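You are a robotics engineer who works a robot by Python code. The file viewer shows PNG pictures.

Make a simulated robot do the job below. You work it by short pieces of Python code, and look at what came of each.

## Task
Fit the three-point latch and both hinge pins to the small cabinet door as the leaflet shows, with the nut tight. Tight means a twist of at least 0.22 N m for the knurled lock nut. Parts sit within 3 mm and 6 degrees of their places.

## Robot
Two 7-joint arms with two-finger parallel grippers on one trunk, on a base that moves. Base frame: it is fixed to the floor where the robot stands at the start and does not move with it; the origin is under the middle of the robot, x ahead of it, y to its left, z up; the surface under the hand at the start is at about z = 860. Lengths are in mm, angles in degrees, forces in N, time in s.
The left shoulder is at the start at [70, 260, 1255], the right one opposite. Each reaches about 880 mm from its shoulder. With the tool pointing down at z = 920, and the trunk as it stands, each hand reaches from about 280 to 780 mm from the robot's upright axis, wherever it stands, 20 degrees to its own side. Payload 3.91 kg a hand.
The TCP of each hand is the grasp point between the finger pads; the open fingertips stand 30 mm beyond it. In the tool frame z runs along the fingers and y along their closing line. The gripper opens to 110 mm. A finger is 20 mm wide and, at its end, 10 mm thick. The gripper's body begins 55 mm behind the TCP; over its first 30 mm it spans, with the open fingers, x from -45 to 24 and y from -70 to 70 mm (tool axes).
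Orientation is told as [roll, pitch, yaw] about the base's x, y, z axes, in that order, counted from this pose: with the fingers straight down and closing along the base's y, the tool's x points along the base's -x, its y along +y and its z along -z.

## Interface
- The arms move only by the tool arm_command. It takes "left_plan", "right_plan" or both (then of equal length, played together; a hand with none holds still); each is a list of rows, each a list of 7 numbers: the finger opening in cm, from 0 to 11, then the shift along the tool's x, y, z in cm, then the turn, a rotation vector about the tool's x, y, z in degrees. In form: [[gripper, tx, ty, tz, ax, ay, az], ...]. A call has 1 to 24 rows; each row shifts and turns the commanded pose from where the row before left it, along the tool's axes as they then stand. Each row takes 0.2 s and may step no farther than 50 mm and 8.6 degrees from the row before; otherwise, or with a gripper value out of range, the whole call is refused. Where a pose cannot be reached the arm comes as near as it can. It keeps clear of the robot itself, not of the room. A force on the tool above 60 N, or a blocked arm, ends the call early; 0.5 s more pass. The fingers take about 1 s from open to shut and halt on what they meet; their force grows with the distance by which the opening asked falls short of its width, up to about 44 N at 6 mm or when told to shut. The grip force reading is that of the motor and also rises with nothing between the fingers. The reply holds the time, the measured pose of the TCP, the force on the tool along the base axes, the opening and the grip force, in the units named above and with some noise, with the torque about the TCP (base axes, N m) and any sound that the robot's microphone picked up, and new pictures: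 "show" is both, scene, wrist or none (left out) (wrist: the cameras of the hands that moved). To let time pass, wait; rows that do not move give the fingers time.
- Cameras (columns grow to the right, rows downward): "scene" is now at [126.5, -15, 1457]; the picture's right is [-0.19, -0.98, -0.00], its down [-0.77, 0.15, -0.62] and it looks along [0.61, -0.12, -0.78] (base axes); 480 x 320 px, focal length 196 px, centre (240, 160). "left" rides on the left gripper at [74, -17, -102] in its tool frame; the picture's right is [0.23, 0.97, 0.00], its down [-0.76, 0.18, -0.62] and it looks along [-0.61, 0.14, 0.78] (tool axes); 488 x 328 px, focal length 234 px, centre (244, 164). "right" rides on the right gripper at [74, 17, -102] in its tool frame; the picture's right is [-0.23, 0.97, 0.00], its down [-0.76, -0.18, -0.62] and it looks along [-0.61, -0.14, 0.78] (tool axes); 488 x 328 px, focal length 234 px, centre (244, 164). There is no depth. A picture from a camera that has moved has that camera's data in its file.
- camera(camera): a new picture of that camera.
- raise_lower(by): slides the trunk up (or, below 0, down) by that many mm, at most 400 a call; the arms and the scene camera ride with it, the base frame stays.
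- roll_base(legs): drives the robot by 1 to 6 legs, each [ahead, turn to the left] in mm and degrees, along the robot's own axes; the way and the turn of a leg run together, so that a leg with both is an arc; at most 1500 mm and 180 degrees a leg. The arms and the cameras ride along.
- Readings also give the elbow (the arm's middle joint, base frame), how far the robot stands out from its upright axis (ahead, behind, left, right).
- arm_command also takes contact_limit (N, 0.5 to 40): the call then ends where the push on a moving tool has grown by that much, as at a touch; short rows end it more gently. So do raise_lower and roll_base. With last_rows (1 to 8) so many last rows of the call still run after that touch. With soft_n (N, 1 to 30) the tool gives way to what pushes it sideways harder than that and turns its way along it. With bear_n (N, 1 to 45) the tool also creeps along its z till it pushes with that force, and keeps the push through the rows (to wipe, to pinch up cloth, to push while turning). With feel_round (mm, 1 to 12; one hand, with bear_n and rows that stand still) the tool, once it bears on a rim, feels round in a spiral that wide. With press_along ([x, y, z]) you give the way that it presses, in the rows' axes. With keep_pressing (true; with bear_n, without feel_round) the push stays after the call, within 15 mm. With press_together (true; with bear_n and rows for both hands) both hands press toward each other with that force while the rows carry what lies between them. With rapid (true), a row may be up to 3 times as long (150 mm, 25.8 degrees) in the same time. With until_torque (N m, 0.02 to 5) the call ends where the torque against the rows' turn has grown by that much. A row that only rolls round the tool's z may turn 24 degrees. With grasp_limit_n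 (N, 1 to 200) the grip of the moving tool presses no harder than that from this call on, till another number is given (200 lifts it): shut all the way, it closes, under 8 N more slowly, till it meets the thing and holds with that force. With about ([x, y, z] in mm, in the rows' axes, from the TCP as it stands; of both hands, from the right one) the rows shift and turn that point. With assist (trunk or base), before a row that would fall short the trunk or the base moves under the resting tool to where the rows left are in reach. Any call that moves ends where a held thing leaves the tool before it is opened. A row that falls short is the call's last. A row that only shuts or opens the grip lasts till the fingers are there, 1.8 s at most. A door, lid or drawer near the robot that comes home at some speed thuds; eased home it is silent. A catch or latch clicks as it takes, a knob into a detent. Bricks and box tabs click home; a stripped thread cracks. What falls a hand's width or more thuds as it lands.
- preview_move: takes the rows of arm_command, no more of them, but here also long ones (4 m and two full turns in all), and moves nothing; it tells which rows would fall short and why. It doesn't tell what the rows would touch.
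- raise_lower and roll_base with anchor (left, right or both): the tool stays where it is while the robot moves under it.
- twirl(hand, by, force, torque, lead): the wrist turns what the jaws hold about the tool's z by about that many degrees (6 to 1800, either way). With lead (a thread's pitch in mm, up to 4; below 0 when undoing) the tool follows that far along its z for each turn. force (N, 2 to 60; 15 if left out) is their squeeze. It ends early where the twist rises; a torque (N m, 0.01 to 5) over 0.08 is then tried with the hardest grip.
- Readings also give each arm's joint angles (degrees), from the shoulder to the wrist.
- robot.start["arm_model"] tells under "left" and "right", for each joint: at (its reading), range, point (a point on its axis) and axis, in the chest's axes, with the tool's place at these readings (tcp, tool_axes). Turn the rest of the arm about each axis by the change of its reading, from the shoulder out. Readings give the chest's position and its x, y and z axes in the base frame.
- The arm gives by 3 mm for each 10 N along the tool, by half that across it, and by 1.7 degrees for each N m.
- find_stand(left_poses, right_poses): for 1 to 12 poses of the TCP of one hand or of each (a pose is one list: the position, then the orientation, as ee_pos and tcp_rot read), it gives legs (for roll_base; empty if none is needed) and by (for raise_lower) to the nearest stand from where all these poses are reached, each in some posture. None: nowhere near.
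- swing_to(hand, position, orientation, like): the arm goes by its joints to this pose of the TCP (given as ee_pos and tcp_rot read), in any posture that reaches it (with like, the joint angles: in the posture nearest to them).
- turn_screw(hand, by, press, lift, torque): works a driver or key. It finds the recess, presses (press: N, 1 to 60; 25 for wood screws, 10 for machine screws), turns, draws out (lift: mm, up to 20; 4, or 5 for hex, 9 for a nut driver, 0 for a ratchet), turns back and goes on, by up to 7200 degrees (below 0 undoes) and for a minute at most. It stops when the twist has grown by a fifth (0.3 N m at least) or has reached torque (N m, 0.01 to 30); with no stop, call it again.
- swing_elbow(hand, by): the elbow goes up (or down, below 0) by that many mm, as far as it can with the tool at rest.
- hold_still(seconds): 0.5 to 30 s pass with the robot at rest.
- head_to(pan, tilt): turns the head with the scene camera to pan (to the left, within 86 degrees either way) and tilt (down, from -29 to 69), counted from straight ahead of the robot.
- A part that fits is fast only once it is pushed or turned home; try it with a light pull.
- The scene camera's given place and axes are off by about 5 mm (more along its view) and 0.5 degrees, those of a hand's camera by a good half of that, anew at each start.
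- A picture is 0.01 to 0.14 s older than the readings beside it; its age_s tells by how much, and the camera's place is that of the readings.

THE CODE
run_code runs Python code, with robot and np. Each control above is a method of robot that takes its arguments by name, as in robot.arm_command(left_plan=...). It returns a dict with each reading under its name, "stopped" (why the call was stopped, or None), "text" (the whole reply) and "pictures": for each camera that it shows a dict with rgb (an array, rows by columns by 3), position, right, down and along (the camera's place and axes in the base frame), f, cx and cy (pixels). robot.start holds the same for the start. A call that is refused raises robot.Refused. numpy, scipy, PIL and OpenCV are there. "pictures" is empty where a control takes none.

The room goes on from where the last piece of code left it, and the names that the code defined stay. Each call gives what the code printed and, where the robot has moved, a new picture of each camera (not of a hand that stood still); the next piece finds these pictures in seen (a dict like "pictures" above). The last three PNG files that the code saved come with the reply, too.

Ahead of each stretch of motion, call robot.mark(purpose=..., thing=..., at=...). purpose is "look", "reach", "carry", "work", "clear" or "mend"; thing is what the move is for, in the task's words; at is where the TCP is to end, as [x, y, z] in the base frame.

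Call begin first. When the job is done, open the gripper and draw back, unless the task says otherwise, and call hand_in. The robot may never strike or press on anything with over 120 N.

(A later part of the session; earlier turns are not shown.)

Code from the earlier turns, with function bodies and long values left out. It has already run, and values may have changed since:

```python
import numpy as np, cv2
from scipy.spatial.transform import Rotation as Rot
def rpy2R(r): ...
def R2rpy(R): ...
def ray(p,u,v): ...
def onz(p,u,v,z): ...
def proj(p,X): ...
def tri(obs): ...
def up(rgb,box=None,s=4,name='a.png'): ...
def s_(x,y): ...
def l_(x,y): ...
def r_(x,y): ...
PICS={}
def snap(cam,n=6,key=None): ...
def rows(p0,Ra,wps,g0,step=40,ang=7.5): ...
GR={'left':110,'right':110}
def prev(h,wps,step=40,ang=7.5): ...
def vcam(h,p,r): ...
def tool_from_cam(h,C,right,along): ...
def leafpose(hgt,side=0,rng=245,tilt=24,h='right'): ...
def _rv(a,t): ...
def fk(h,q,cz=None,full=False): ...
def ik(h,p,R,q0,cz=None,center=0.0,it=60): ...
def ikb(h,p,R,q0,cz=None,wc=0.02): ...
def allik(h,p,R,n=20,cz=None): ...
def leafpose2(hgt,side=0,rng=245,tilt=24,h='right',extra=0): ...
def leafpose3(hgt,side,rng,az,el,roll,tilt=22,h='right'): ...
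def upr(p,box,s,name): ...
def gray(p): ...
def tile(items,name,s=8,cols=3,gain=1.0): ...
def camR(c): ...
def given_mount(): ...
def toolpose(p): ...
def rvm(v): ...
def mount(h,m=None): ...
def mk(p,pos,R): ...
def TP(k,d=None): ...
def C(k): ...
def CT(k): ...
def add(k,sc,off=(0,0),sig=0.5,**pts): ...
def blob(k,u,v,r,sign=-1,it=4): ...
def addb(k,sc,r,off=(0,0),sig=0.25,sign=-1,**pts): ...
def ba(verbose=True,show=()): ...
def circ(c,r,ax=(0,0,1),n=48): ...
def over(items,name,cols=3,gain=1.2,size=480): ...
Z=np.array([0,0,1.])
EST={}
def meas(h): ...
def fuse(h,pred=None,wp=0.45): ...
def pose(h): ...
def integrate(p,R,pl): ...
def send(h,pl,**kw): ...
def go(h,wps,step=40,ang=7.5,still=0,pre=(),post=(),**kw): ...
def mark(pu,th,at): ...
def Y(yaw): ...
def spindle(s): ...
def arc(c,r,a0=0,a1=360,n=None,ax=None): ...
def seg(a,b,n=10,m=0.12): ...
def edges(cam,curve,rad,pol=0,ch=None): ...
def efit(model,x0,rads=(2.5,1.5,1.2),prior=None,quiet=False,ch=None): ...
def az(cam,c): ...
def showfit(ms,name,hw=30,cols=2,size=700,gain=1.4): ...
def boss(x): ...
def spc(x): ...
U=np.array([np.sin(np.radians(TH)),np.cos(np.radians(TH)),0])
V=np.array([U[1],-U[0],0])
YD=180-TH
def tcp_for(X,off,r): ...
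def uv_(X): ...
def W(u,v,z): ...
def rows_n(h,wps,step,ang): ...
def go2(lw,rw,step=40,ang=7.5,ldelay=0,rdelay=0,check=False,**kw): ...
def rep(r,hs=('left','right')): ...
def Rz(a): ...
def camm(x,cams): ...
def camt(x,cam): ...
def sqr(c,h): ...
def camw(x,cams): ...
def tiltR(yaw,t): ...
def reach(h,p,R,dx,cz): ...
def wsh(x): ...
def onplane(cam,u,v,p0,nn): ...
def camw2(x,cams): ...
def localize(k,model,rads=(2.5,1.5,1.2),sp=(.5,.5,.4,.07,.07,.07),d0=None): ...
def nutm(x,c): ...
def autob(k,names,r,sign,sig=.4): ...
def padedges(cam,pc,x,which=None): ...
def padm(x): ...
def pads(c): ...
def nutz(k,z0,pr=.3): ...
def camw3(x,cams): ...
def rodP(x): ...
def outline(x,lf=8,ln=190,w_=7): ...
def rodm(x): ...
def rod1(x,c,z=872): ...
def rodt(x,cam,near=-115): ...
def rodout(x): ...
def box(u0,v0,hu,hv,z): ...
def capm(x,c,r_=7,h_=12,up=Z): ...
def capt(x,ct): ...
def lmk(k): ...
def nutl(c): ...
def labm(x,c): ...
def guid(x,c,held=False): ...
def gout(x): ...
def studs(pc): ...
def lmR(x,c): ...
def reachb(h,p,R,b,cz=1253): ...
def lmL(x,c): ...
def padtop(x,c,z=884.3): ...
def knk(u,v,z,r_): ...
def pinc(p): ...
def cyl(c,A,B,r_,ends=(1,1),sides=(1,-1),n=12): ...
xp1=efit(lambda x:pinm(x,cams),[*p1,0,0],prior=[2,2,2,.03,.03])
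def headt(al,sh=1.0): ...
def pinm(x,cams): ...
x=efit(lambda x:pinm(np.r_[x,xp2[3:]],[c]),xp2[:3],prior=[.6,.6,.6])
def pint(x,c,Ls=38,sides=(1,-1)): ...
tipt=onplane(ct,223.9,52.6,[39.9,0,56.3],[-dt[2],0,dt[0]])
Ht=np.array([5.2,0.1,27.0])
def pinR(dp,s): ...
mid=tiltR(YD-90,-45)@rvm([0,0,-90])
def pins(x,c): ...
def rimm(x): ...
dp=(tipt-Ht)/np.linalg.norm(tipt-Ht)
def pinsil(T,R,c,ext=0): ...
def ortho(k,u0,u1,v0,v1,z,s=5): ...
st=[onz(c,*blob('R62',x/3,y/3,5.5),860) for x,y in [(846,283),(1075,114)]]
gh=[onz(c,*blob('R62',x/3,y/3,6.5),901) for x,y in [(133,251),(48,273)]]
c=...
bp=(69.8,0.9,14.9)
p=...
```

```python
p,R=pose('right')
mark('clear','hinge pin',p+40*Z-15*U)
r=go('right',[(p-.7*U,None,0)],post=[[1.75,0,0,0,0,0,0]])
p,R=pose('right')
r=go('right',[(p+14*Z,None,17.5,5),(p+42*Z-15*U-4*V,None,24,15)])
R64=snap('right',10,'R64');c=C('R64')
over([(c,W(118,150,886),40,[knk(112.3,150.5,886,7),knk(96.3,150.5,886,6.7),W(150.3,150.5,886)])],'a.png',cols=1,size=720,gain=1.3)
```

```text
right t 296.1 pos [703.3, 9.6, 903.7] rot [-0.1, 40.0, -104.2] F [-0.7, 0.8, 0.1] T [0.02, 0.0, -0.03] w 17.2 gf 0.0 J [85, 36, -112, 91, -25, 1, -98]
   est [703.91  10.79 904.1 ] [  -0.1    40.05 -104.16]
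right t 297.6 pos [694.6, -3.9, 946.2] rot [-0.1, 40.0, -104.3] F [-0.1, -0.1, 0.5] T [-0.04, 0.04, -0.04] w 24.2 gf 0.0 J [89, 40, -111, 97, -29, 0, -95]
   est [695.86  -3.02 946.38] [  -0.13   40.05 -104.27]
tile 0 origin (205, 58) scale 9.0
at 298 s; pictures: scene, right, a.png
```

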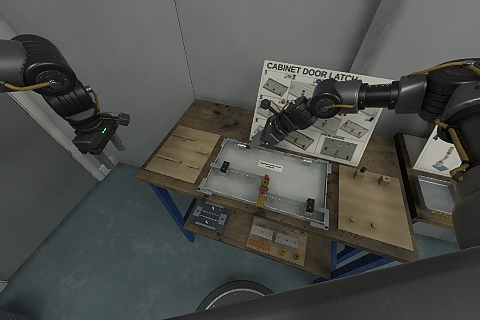

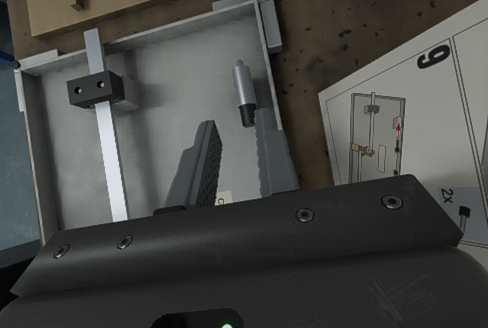

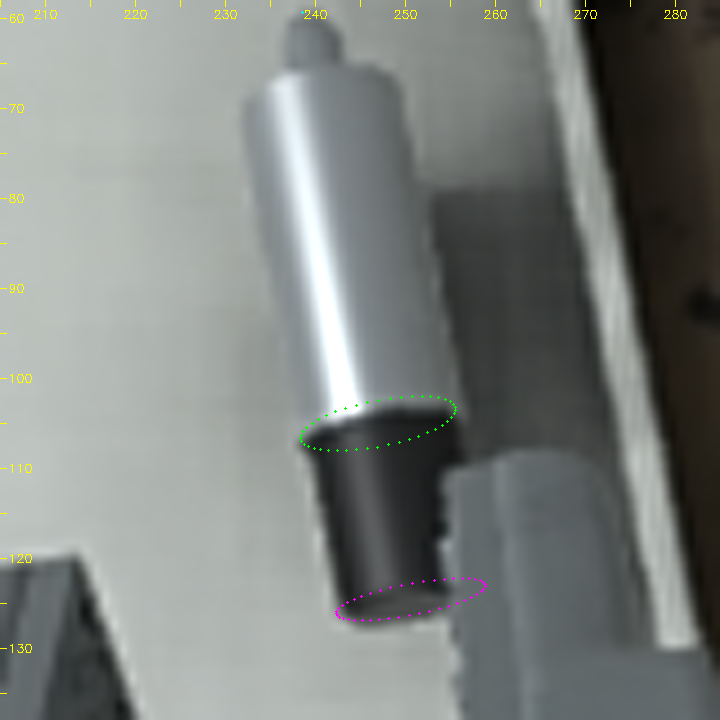

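```python
AL=61;ht,dt=headt(AL)
cams=[C(k) for k in ('R55','R58','R12','R2','R0','L0','R1')]
xp1=efit(lambda x:pinm(np.r_[x,15.3,6.74],cams),[*xp1[:5]],prior=[2,2,.5,.02,.02]);print(uv_(xp1[:3]),xp1[3:5]@U[:2],xp1[3:5]@V[:2])
H1=np.array(xp1[:3])-7.9*np.array([xp1[3],xp1[4],1]);H1[2]=914.2;Rp=tiltR(YD-90,-AL);tp1=tcp_for(H1,ht,Rp)
p,R=pose('right');mid=tiltR(YD-90,-50)@rvm([0,0,-90])
wps=[(W(-135,112,1000),mid,28),(tp1+50*Z-2*V,Rp,28)]
prev('right',wps+[(tp1,None)],ang=8.4)
mark('reach','second hinge pin',tp1)
r=go('right',wps+[(tp1+22*Z,Rp,28,14)],ang=8.4)
R65=snap('right',10,'R65');S14=snap('scene',10,'S14');c=C('R65')
x=efit(lambda x:pinm(np.r_[x,xp1[3:],15.3,6.74],[c]),xp1[:3],prior=[.6,.6,.6]);print(x-xp1[:3],r['right_elbow'])
up(R65,(0,0,488,240),3,'a.png');up(S14,(300,110,480,260),6,'b.png')
```

```text
fit [ 607.67 -362.06  921.88   -0.01   -0.01] n 394 of 420 rms px 0.3 sd [0.12 0.12 0.07 0.01 0.01]
[-300.95  147.48  921.88] -0.018113784017737812 -0.010595381607122374
24 every row is in reach
Traceback (most recent call last):
  File "code108", line 10, in <module>
    r=go('right',wps+[(tp1+22*Z,Rp,28,14)],ang=8.4)
Refused: the rows must be a list of 1 to 24 entries
at 298 s; pictures: scene
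```

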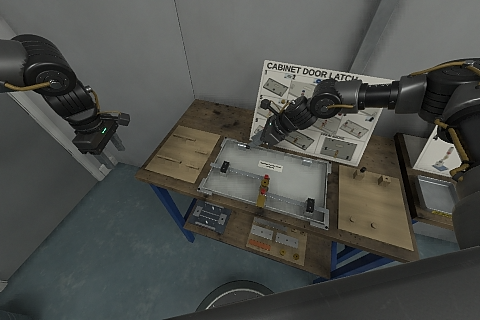

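```python
r=go('right',wps+[(tp1+25*Z,Rp,28,14)],ang=8.4)
R65=snap('right',10,'R65');S14=snap('scene',10,'S14');c=C('R65')
x=efit(lambda x:pinm(np.r_[x,xp1[3:],15.3,6.74],[c]),xp1[:3],prior=[.6,.6,.6]);print(x-xp1[:3],r['right_elbow'])
up(R65,(0,0,488,240),3,'a.png');up(S14,(300,110,480,260),6,'b.png')
```

```text
right t 302.8 pos [604.1, -383.3, 954.7] rot [-0.5, -61.3, 76.6] F [0.6, 0.1, -0.6] T [0.0, -0.02, 0.05] w 28.5 gf 0.0 J [72, 91, -106, 94, -14, 47, 50]
   est [ 604.38 -382.75  954.76] [ -0.54 -61.37  76.67]
fit [ 608.08 -362.04  922.9 ] n 56 of 60 rms px 0.37 sd [0.2  0.49 0.13]
[0.41 0.02 1.03] [320.9, -594.0, 1235.2]
at 303 s; pictures: scene, right, a.png, b.png
```

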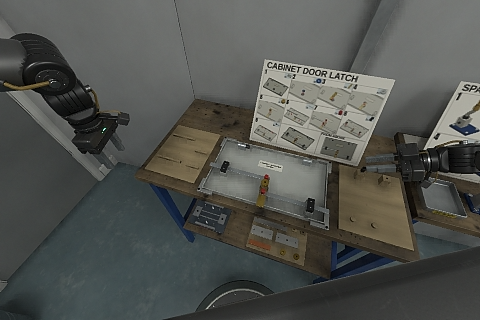

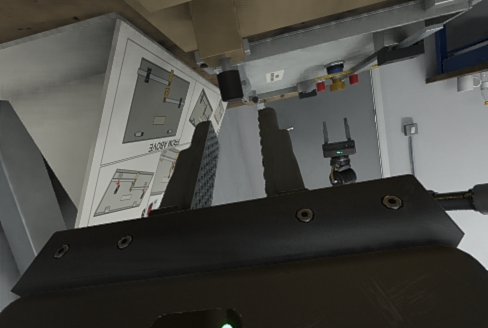

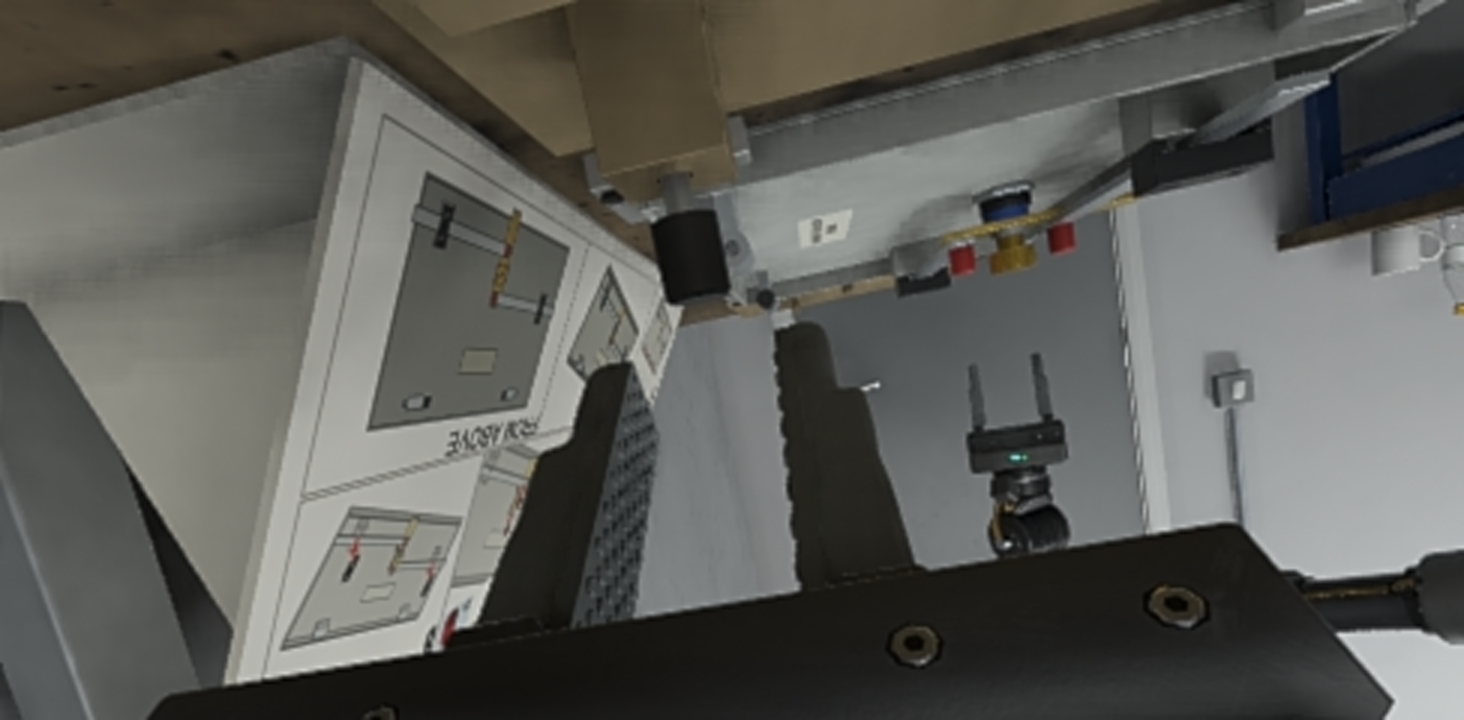

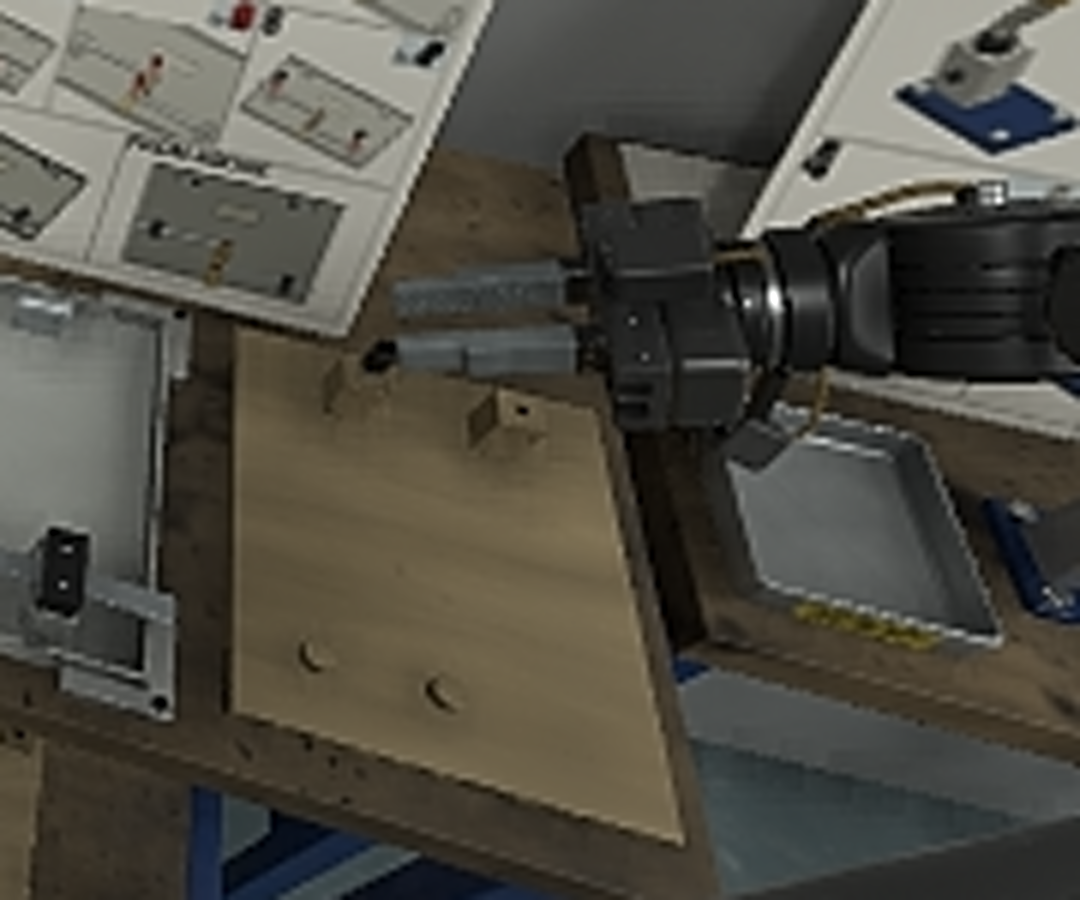

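```python
tp1=tp1+[.3,0,.5]
r=go('right',[(tp1+9*Z,Rp,24,5.4),(tp1+2*Z,Rp,24,2.4)])
R66=snap('right',10,'R66');c=C('R66')
x=efit(lambda x:pinm(np.r_[x,xp1[3:],15.3,6.74],[c]),xp1[:3],prior=[.6,.6,.6]);T,R=TP('R66')
Hn=H1+(x-xp1[:3]);e_=R.T@(Hn-T)-ht;print(x-xp1[:3],e_,R2rpy(R))
showfit(pinm(np.r_[x,xp1[3:],15.3,6.74],[c]),'a.png',hw=70,size=840,gain=1.8)
```

```text
right t 304.5 pos [602.6, -385.5, 933.1] rot [0.2, -61.0, 75.9] F [-1.0, -0.2, 0.0] T [-0.02, 0.02, -0.01] w 24.2 gf 0.1 J [70, 89, -108, 92, -10, 48, 50]
   est [ 602.52 -384.16  933.54] [  0.1  -61.    75.93]
fit [ 608.24 -362.89  923.06] n 54 of 60 rms px 0.38 sd [0.38 0.91 0.1 ]
[ 0.57 -0.83  1.19] [ 1.63 -0.54  0.67] [  0.17 -60.99  75.95]
tile 0 origin (165, 52) scale 6.0
at 305 s; pictures: scene, right, a.png
```

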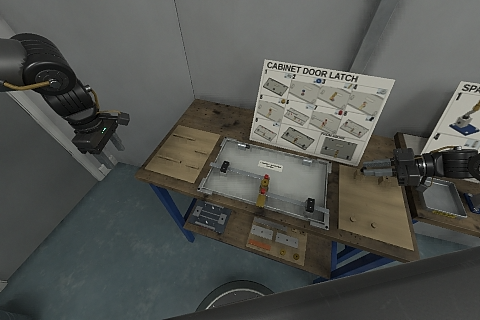

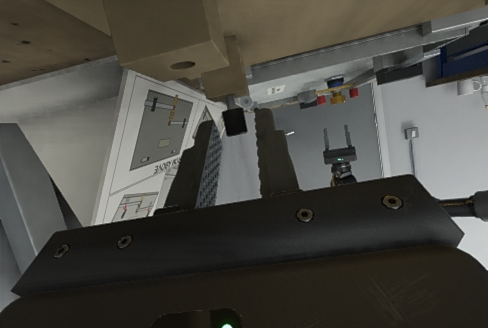

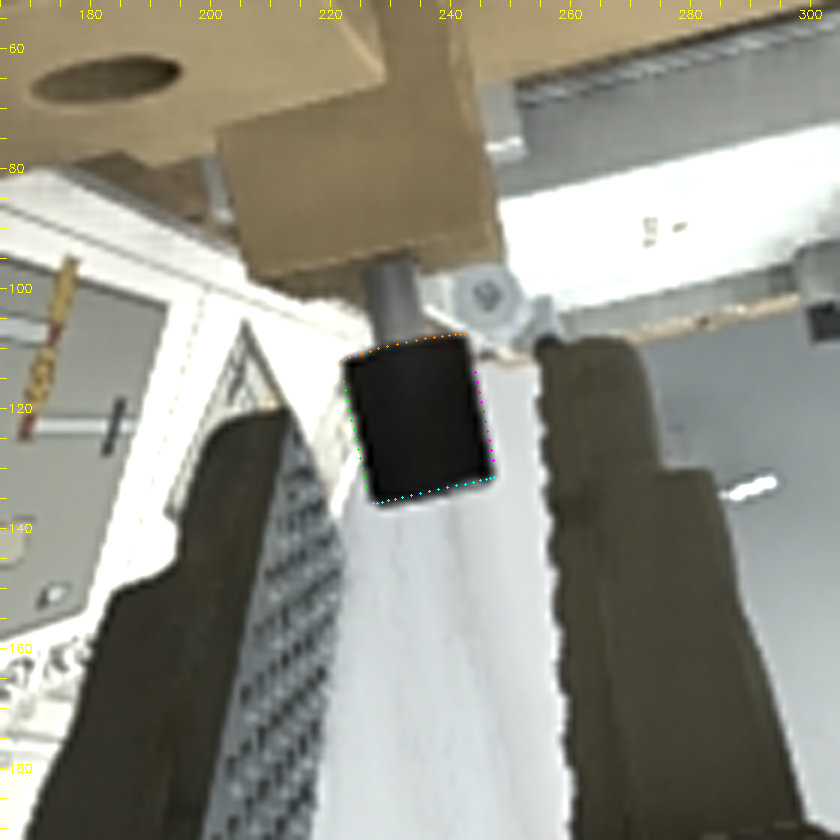

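```python
import inspect
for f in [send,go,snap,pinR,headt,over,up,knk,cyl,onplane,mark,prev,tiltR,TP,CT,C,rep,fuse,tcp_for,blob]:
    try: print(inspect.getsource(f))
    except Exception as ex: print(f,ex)
print(e_,ht,dt,TP('R66'))
```

```text
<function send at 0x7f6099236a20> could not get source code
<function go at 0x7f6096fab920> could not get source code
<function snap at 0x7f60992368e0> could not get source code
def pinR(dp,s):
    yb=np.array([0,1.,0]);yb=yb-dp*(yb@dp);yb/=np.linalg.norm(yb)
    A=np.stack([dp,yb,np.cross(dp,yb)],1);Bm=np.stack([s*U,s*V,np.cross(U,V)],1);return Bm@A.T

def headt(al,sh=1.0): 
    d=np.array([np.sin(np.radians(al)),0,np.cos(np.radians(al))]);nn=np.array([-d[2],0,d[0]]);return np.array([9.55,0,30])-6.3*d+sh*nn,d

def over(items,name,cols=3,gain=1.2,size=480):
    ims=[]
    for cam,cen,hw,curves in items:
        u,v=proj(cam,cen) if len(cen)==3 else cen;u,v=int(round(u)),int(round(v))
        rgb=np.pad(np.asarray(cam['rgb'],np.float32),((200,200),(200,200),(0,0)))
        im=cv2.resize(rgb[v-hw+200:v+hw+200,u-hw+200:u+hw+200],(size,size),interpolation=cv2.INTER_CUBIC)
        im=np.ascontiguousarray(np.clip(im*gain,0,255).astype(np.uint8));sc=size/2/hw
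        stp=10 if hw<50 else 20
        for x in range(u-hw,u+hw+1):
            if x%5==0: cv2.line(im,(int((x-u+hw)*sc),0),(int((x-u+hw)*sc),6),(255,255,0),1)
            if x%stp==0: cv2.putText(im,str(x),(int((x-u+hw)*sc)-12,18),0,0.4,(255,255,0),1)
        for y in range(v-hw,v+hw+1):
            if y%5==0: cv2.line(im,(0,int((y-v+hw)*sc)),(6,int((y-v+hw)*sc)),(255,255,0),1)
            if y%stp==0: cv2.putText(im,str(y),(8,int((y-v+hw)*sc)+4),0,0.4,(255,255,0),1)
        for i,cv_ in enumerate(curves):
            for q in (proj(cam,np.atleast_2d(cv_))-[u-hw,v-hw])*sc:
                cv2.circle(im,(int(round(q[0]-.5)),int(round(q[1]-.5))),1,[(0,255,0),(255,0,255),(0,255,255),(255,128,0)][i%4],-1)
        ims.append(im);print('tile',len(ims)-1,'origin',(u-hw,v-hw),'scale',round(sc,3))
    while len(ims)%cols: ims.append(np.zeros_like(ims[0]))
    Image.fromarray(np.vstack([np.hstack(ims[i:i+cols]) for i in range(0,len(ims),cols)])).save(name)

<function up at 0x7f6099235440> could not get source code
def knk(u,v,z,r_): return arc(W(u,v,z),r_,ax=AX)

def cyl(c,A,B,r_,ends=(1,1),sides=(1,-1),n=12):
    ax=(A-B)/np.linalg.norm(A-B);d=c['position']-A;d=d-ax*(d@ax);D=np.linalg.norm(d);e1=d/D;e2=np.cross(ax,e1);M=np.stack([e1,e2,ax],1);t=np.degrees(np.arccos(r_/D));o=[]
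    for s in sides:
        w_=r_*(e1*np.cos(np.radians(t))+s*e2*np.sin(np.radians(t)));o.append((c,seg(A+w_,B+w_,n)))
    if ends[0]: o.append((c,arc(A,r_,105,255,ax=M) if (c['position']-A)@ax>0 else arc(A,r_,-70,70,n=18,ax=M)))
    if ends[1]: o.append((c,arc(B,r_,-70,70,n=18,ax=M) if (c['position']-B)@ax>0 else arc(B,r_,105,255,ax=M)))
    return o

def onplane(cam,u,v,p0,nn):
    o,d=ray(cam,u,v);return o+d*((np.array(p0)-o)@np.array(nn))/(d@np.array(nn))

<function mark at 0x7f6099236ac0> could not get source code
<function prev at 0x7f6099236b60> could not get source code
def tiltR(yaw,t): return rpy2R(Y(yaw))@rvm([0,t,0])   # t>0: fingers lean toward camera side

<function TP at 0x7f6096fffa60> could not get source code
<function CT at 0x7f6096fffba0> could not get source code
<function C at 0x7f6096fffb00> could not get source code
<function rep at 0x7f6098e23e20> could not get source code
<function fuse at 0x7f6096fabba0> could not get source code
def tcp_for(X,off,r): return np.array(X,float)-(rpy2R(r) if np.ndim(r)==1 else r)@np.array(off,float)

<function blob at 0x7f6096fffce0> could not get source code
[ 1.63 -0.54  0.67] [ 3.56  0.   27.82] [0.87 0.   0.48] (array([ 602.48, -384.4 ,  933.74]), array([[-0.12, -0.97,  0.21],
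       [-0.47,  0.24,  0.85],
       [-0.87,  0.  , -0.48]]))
at 305 s; pictures: none, as the robot has not moved
```

```python
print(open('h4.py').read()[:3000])
k='R66';c=CT(k)
up(PICS[k],(120,100,360,328),4,'a.png')
print(GR,EST)
```

```text
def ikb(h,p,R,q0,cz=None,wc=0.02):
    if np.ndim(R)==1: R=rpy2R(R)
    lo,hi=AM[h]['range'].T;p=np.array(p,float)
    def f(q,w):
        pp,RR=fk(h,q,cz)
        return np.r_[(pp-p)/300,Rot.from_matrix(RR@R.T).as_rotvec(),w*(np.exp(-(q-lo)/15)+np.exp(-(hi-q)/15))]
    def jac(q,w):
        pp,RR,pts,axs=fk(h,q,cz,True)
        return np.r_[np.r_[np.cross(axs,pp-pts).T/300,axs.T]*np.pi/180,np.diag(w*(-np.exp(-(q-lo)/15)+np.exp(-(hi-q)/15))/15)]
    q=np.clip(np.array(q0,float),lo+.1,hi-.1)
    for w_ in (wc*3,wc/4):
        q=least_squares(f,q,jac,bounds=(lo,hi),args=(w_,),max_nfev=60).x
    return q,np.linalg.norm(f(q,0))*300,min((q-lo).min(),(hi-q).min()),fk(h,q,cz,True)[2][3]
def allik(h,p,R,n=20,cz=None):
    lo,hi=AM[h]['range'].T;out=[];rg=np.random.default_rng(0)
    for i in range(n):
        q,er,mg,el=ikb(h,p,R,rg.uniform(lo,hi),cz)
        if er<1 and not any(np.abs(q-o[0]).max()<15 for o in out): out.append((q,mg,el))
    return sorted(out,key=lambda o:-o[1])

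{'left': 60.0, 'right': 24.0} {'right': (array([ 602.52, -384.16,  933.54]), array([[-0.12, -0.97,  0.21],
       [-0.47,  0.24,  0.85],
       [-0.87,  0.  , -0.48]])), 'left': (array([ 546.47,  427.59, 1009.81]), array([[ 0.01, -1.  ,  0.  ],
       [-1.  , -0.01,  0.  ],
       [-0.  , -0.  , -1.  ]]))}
at 305 s; pictures: a.png
```

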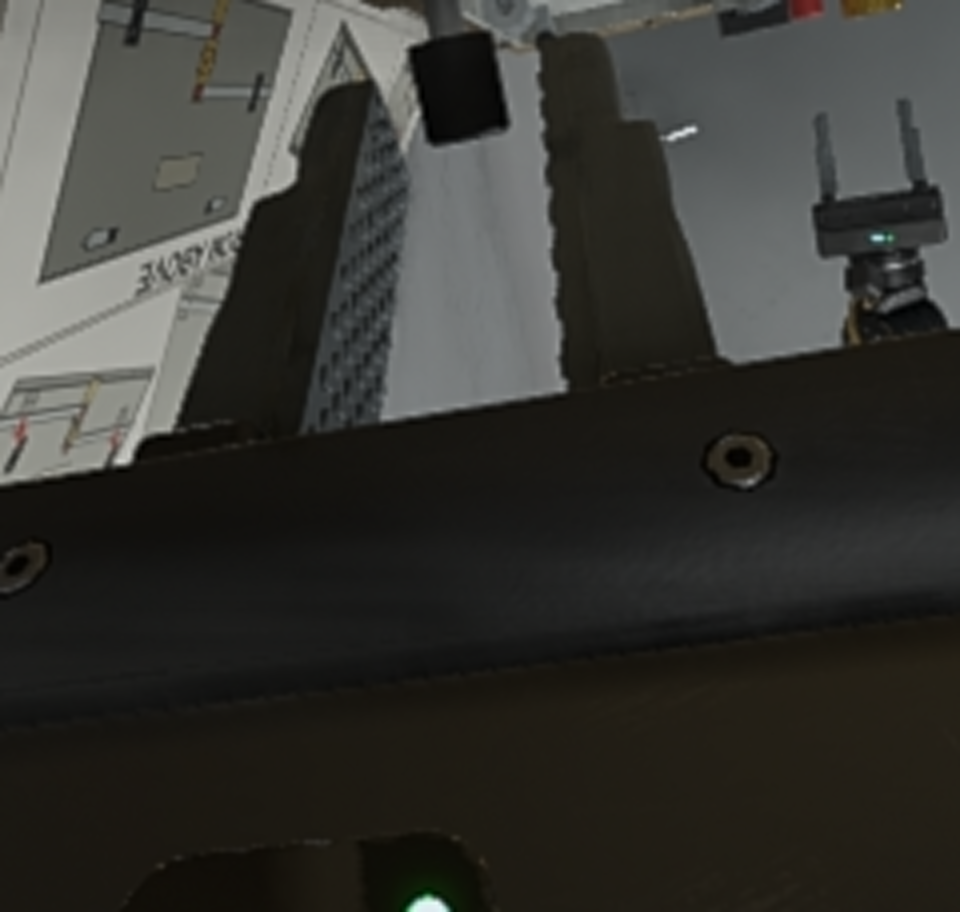

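```python
EST['right']=TP('R66');p,R=EST['right'];mv=(e_+R.T@U*.4)/10
mark('reach','second hinge pin',p+R@mv*10)
send('right',[[2.4,*mv,0,0,0],[0]*7])
snap('right',4,'R67');T,R=TP('R67')
tip=R.T@(W(-300.9,147.4,868)-T);hd=R.T@(W(-300.9,147.4,914.2)-T);print(tip,hd,ht)
c=CT('R67')
over([(c,(hd+tip)/2,60,[m[1] for m in cyl(c,hd-8*dt,hd+8*dt,6.74)]+[m[1] for m in cyl(c,hd+8*dt,tip,3)])],'a.png',cols=1,size=900,gain=1.6)
```

```text
right t 305.2 pos [602.7, -386.8, 932.8] rot [0.2, -61.0, 75.3] F [0.3, -0.6, 1.1] T [0.02, -0.01, 0.0] w 12.1 gf 44.0 J [69, 89, -108, 92, -9, 47, 50]
   est [ 602.32 -385.49  932.73] [  0.27 -61.03  75.31]
[44.97  0.6  52.41] [ 4.55  0.71 30.03] [ 3.56  0.   27.82]
tile 0 origin (169, 24) scale 7.5
at 305 s; pictures: scene, right, a.png
```

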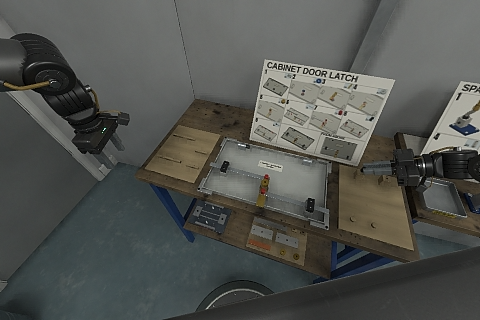

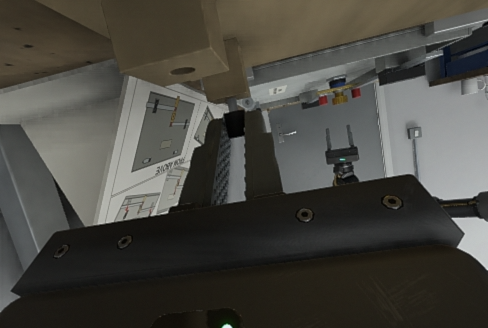

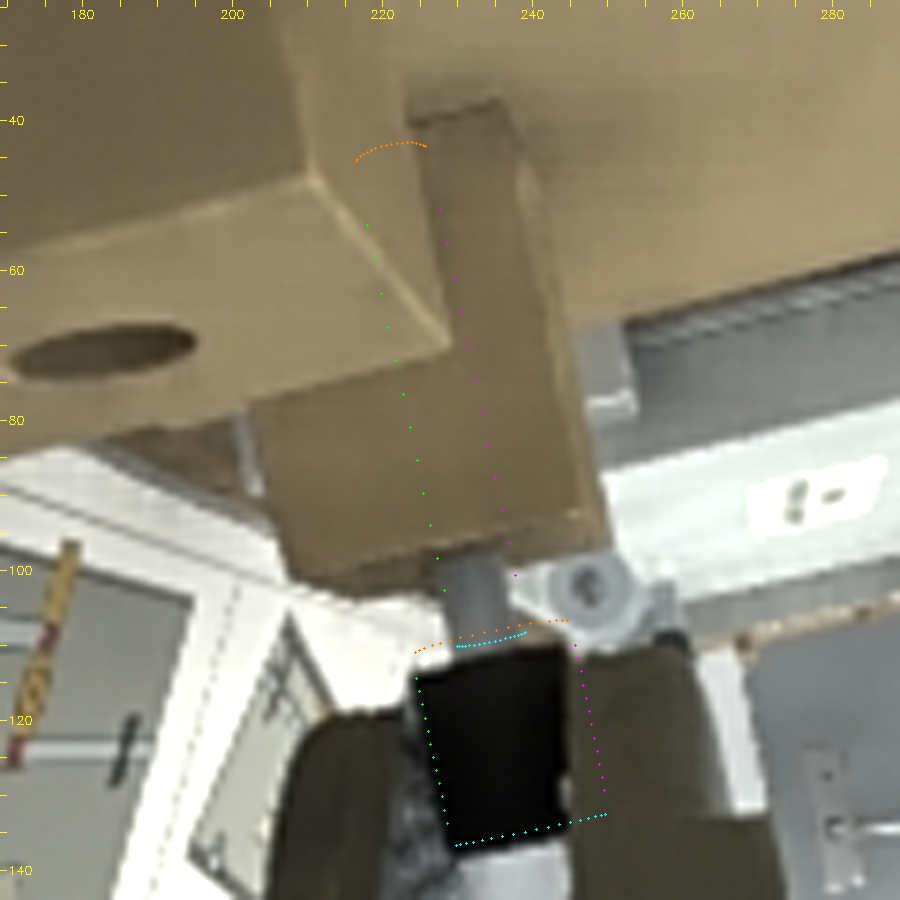

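```python
EST['right']=TP('R67');p,R=EST['right']
mark('carry','second hinge pin',p+44*Z)
go('right',[(p+6*Z,None,0,3),(p+44*Z,None,0,5)],contact_limit=8)
snap('right',5,'R68');c=CT('R68')
hd=ht+0.7*dt;tip=hd+45.4*dt
over([(c,(hd+tip)/2,60,[m[1] for m in cyl(c,hd-8*dt,hd+8*dt,6.74)]+[m[1] for m in cyl(c,hd+8*dt,tip,3)])],'a.png',cols=1,size=900,gain=1.6)
```

```text
right t 307.7 pos [603.3, -385.1, 975.2] rot [0.2, -61.0, 75.3] F [0.7, -0.2, -0.5] T [-0.03, 0.05, 0.01] w 12.1 gf 43.7 J [73, 93, -102, 96, -19, 47, 50]
   est [ 603.58 -384.36  975.02] [  0.21 -60.98  75.3 ]
tile 0 origin (169, 27) scale 7.5
at 308 s; pictures: scene, right, a.png
```

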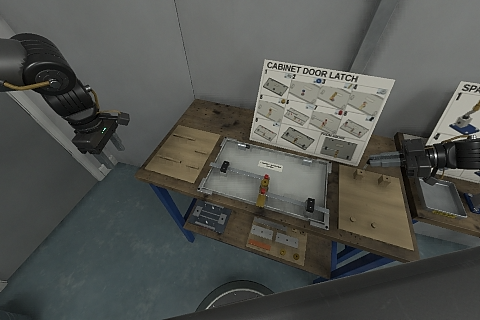

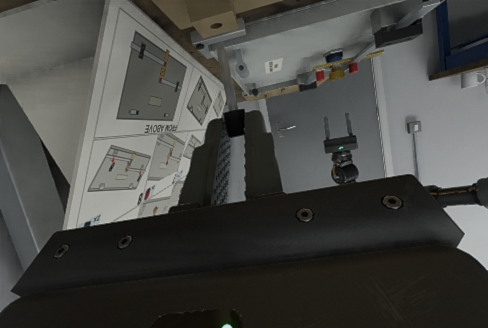

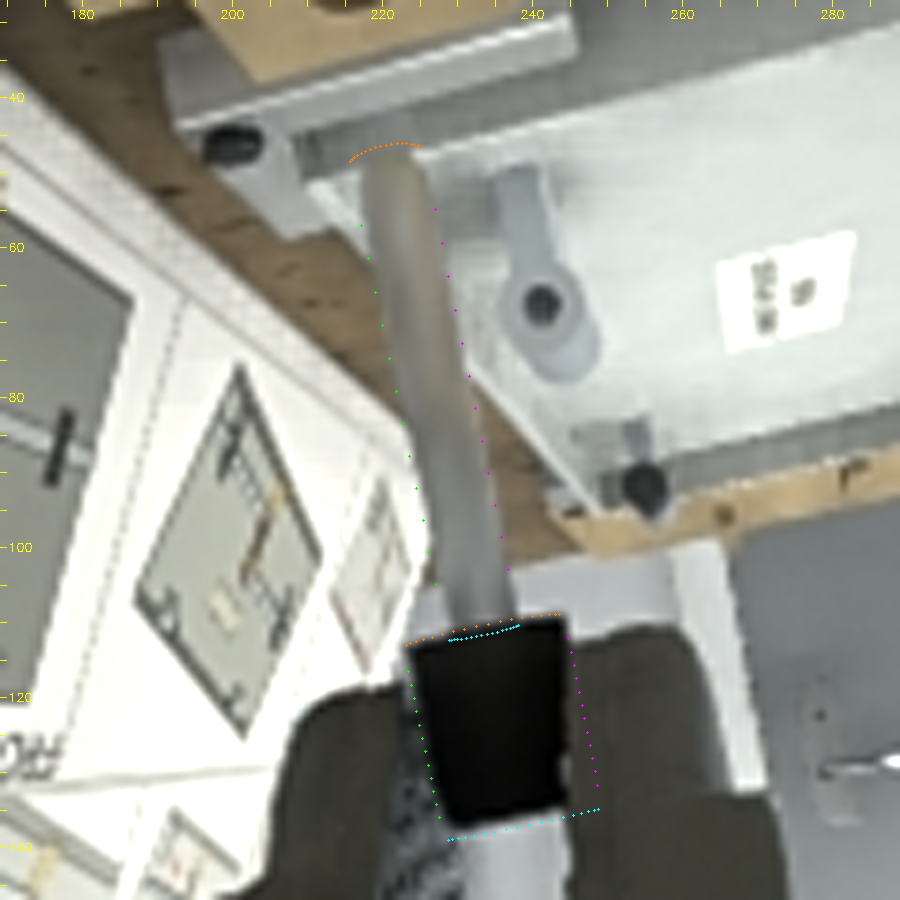

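```python
nn=np.array([-dt[2],0,dt[0]]);c=CT('R68')
T,R=TP('R67');tip0=R.T@(W(-300.9,147.4,868)-T);hd0=R.T@(W(-300.9,147.4,914.2)-T)
print((tip0-ht)@nn,(hd0-ht)@nn)
def mdl(x):
    h=ht+nn*1.0+dt*x[0]+np.array([0,x[1],0]);t=ht+nn*1.2+dt*(x[0]+45.4)+np.array([0,x[2],0]);d=(t-h)/np.linalg.norm(t-h)
    return cyl(c,h-8*d,h+8*d,6.74,sides=())+cyl(c,h+8*d,t-3*d,3,ends=(0,0),n=30)
x=efit(mdl,[.9,0,0]);
hd=ht+nn*1.0+dt*x[0]+np.array([0,x[1],0]);tip=ht+nn*1.2+dt*(x[0]+45.4)+np.array([0,x[2],0]);dp=(tip-hd)/np.linalg.norm(tip-hd)
print(hd,tip,dp,onplane(c,220.7,46.8,tip,nn))
Ri=pinR(dp,-1);print(R2rpy(Ri),R2rpy(tiltR(YD-90,29)))
showfit(mdl(x),'a.png',hw=55,size=900)
T,R=TP('R68');print('tip now',uv_(T+R@tip),'head',uv_(T+R@hd),'tcp',uv_(T))
print(uv_(tcp_for(W(-40,148,930),hd,Ri)))
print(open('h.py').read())
```

```text
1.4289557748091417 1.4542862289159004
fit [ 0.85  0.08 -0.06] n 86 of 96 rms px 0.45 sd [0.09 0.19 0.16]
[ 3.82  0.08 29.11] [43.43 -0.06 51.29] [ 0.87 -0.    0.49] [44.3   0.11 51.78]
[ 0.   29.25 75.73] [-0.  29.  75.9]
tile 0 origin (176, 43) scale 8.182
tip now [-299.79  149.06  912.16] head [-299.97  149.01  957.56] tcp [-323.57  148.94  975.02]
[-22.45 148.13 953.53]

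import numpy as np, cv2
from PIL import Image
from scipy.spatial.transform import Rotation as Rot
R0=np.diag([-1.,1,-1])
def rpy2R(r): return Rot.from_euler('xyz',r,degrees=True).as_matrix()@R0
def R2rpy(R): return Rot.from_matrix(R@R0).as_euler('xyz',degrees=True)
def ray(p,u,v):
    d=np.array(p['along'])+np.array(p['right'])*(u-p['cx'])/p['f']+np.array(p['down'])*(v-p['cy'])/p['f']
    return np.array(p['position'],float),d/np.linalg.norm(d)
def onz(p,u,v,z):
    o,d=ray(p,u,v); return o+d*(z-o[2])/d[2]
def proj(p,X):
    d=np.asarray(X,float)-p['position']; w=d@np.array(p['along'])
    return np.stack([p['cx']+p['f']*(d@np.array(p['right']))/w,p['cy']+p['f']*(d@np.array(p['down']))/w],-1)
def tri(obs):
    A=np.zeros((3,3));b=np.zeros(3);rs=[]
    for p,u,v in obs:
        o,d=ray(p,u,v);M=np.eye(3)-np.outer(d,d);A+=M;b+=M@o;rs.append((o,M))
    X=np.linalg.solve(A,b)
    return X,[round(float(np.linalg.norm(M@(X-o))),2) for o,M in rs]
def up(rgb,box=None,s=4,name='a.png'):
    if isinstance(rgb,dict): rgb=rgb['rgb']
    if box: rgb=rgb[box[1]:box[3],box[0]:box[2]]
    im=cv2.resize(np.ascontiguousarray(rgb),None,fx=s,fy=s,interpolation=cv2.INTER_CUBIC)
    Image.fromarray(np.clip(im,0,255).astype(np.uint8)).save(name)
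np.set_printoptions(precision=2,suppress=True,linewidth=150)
at 308 s; pictures: a.png
```

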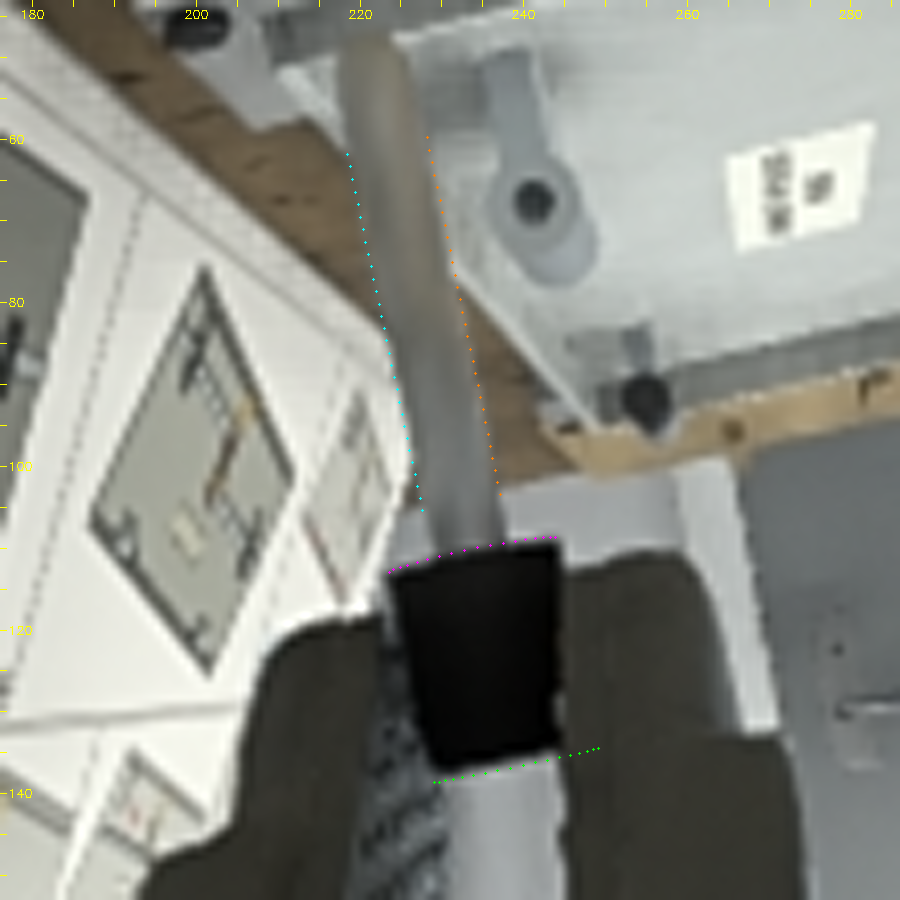

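```python
tip=np.array([44.25,0.02,51.8]);dp=(tip-hd)/np.linalg.norm(tip-hd);Ri=pinR(dp,-1);print(R2rpy(Ri))
cb=C('R68');print('outer bore',uv_(onplane(cb,241.3,67.8,W(-137.8,150,886),U)))
p,R=pose('right')
pA=tcp_for(W(-42,149,900),hd,Ri);print(uv_(pA))
from scipy.spatial.transform import Slerp
sl=Slerp([0,1],Rot.from_matrix([R,Ri]))
u0=uv_(p);u1=uv_(pA);wps=[]
N=14
for i in range(1,N+1):
    s=i/N;su=1-(1-s)**1.35;z=u0[2]+10*np.sin(np.pi*min(1,s/0.8))+(u1[2]-u0[2])*s**3.5
    Rk=sl(min(1,i/(N-1))).as_matrix();pk=W(u0[0]+(u1[0]-u0[0])*su,u0[1]+(u1[1]-u0[1])*s-5*np.sin(np.pi*s),z)
    wps.append((pk,Rk,0,45));print(uv_(pk),uv_(pk+Rk@tip))
print(prev('right',wps,45,8.4))
```

```text
[ 0.   29.3  75.83]
outer bore [-137.8   152.23  885.95]
[-24.43 149.1  923.52]
[-295.09  147.84  977.78] [-279.16  147.85  911.55]
[-267.37  146.8   980.28] [-259.56  146.77  912.61]
[-240.44  145.86  982.24] [-240.87  145.8   914.12]
[-214.36  145.08  983.39] [-223.03  145.    915.81]
[-189.18  144.49  983.48] [-205.95  144.39  917.45]
[-164.96  144.14  982.3 ] [-189.59  144.01  918.79]
[-141.78  144.02  979.71] [-173.91  143.89  919.63]
[-119.73  144.16  975.57] [-158.89  144.02  919.83]
[-98.94 144.54 969.84] [-144.55  144.4   919.23]
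[-79.56 145.15 962.46] [-130.95  145.01  917.74]
[-61.81 145.95 953.44] [-118.24  145.82  915.26]
[-46.05 146.91 944.99] [-106.68  146.79  913.92]
[-32.91 147.98 935.28] [-96.85 147.88 911.77]
[-24.43 149.1  923.52] [-88.37 149.   900.  ]
14 every row is in reach
None
at 308 s; pictures: scene
```

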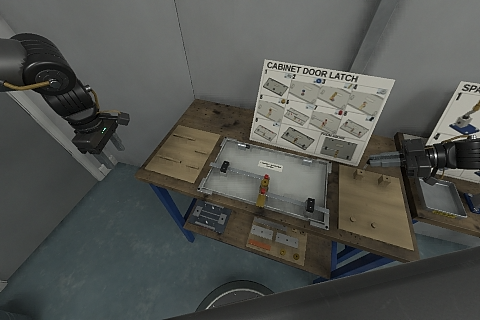

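```python
wps=[(w[0]+Z*6*np.sin(np.pi*min(1,(i+1)/N/0.9)),w[1],0,45) for i,w in enumerate(wps)]
mark('carry','second hinge pin',pA)
go('right',wps,step=45,ang=8.4)
snap('right',5,'R69');T,R=TP('R69');print('tip',uv_(T+R@tip),'head',uv_(T+R@hd))
cb=C('R69')
over([(cb,W(-107.8,150,886),45,[knk(-107.8,150,885.8,3.2),knk(-107.8,150,885.8,7.5),knk(-137.8,150,885.8,7.5),seg(T+R@hd,T+R@tip,20,0)])],'a.png',cols=1,size=900,gain=1.4)
```

```text
right t 311.0 pos [674.6, -94.1, 924.0] rot [-0.3, 29.3, 76.1] F [-0.2, -0.2, -0.2] T [-0.02, -0.01, 0.0] w 12.1 gf 43.9 J [98, 1, -139, 66, -79, 26, 86]
   est [674.88 -94.84 923.81] [-0.25 29.25 76.09]
tip [-89.32 147.98 900.24] head [-42.96 147.67 900.28]
tile 0 origin (171, -20) scale 10.0
at 311 s; pictures: scene, right, a.png
```

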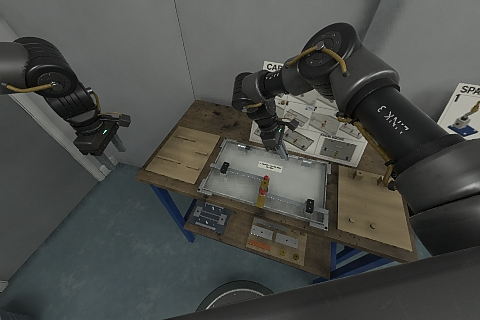

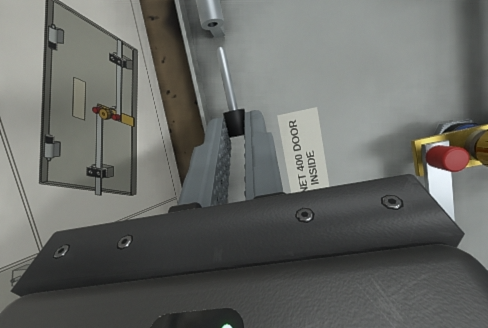

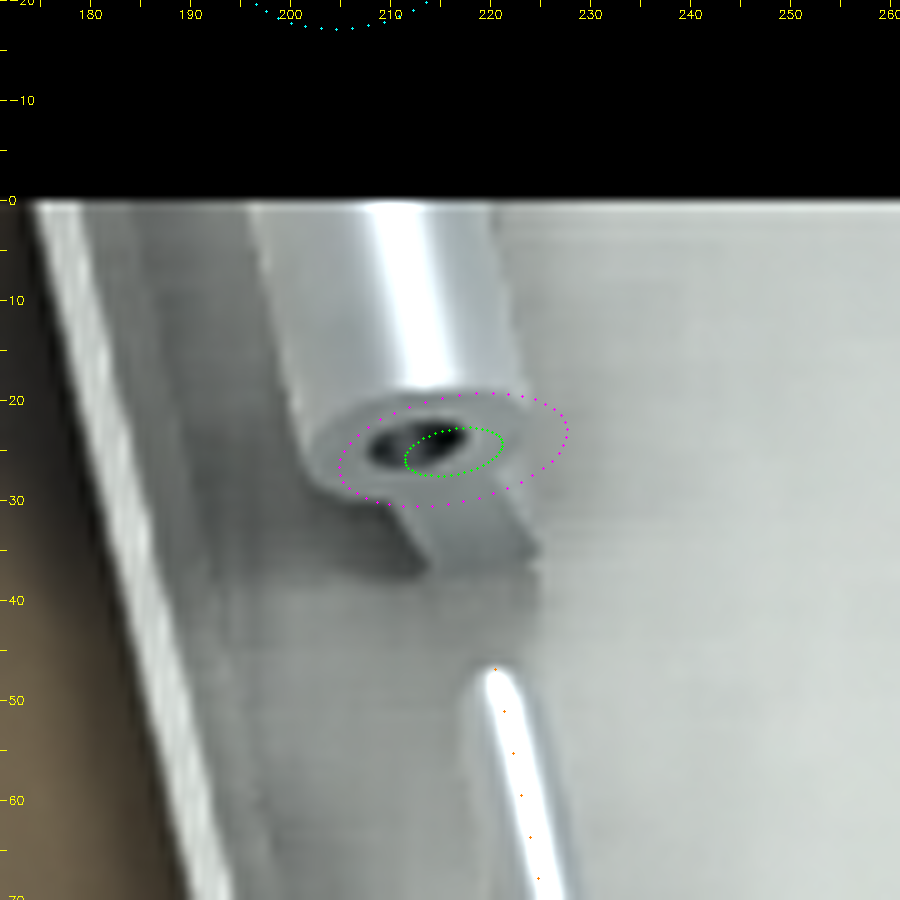

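```python
B=uv_(onz(cb,212.8,24.4,885.9));print(B)
def mdl(x): return [(cb,seg(W(-115,x[0],880),W(20,x[1],880),40,0),)]
for px in [(176.6,0.5),(192.5,69)]: print(uv_(onz(cb,*px,880)))
x=efit(lambda x:[(cb,knk(x[0],x[1],885.9,3.2)),],[B[0],B[1]])
up(PICS['R69'],(150,0,330,200),5,'a.png')
```

```text
[-108.82  152.18  885.9 ]
[-131.8   174.08  880.  ]
[-86.79 173.46 880.  ]
fit [-108.78  152.3 ] n 45 of 45 rms px 0.14 sd [0.06 0.09]
at 311 s; pictures: a.png
```

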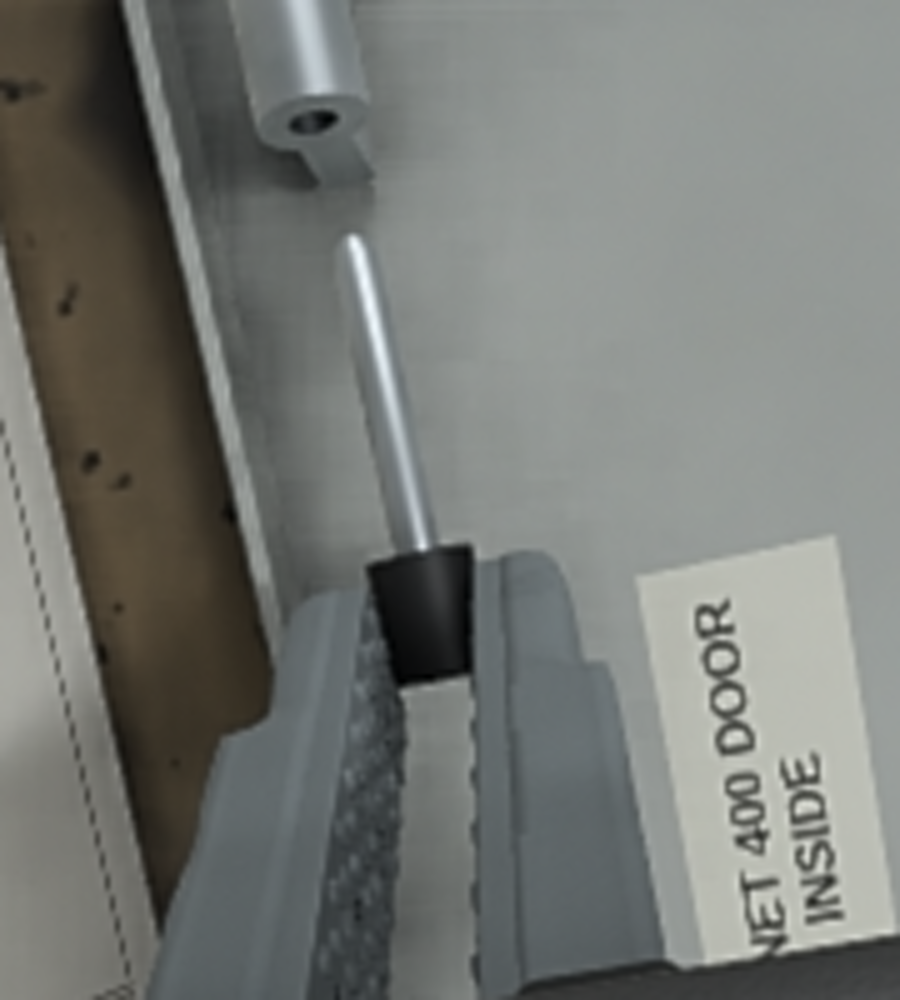

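```python
EST['right']=TP('R69');p,R=pose('right')
B=np.array([-108.8,152.25,885.9])
p1=tcp_for(W(-96,151.6,888),tip,R);p2=tcp_for(W(B[0]+4.5,B[1],B[2]),tip,R)
mark('carry','second hinge pin',p2)
prev('right',[(p1,None,0,8),(p2,None,0,5),(p2-43*U,None,0,10)],40,7.5)
go('right',[(p1,None,0,8),(p2,None,0,5)],contact_limit=4)
snap('right',6,'R70');T,R=TP('R70');print('tip',uv_(T+R@tip),'head',uv_(T+R@hd))
cb=C('R70')
x=efit(lambda x:[(cb,knk(x[0],x[1],885.9,3.2)),],[B[0],B[1]])
over([(cb,W(*B),30,[knk(x[0],x[1],885.9,3.2),knk(x[0],x[1],885.9,7.5),seg(T+R@hd,T+R@(tip+dp*8),28,0)])],'a.png',cols=1,size=900,gain=1.2)
```

```text
9 every row is in reach
right t 312.3 pos [675.1, -110.7, 908.5] rot [-0.2, 29.3, 76.1] F [-0.3, 0.0, 0.0] T [0.0, -0.03, 0.01] w 12.1 gf 44.3 J [96, 3, -139, 67, -78, 24, 87]
   est [ 674.84 -110.42  908.97] [-0.24 29.25 76.12]
tip [-104.57  151.37  885.  ] head [-58.2  151.02 885.03]
fit [-109.84  151.39] n 45 of 45 rms px 0.17 sd [0.06 0.09]
tile 0 origin (187, 9) scale 15.0
at 312 s; pictures: scene, right, a.png
```

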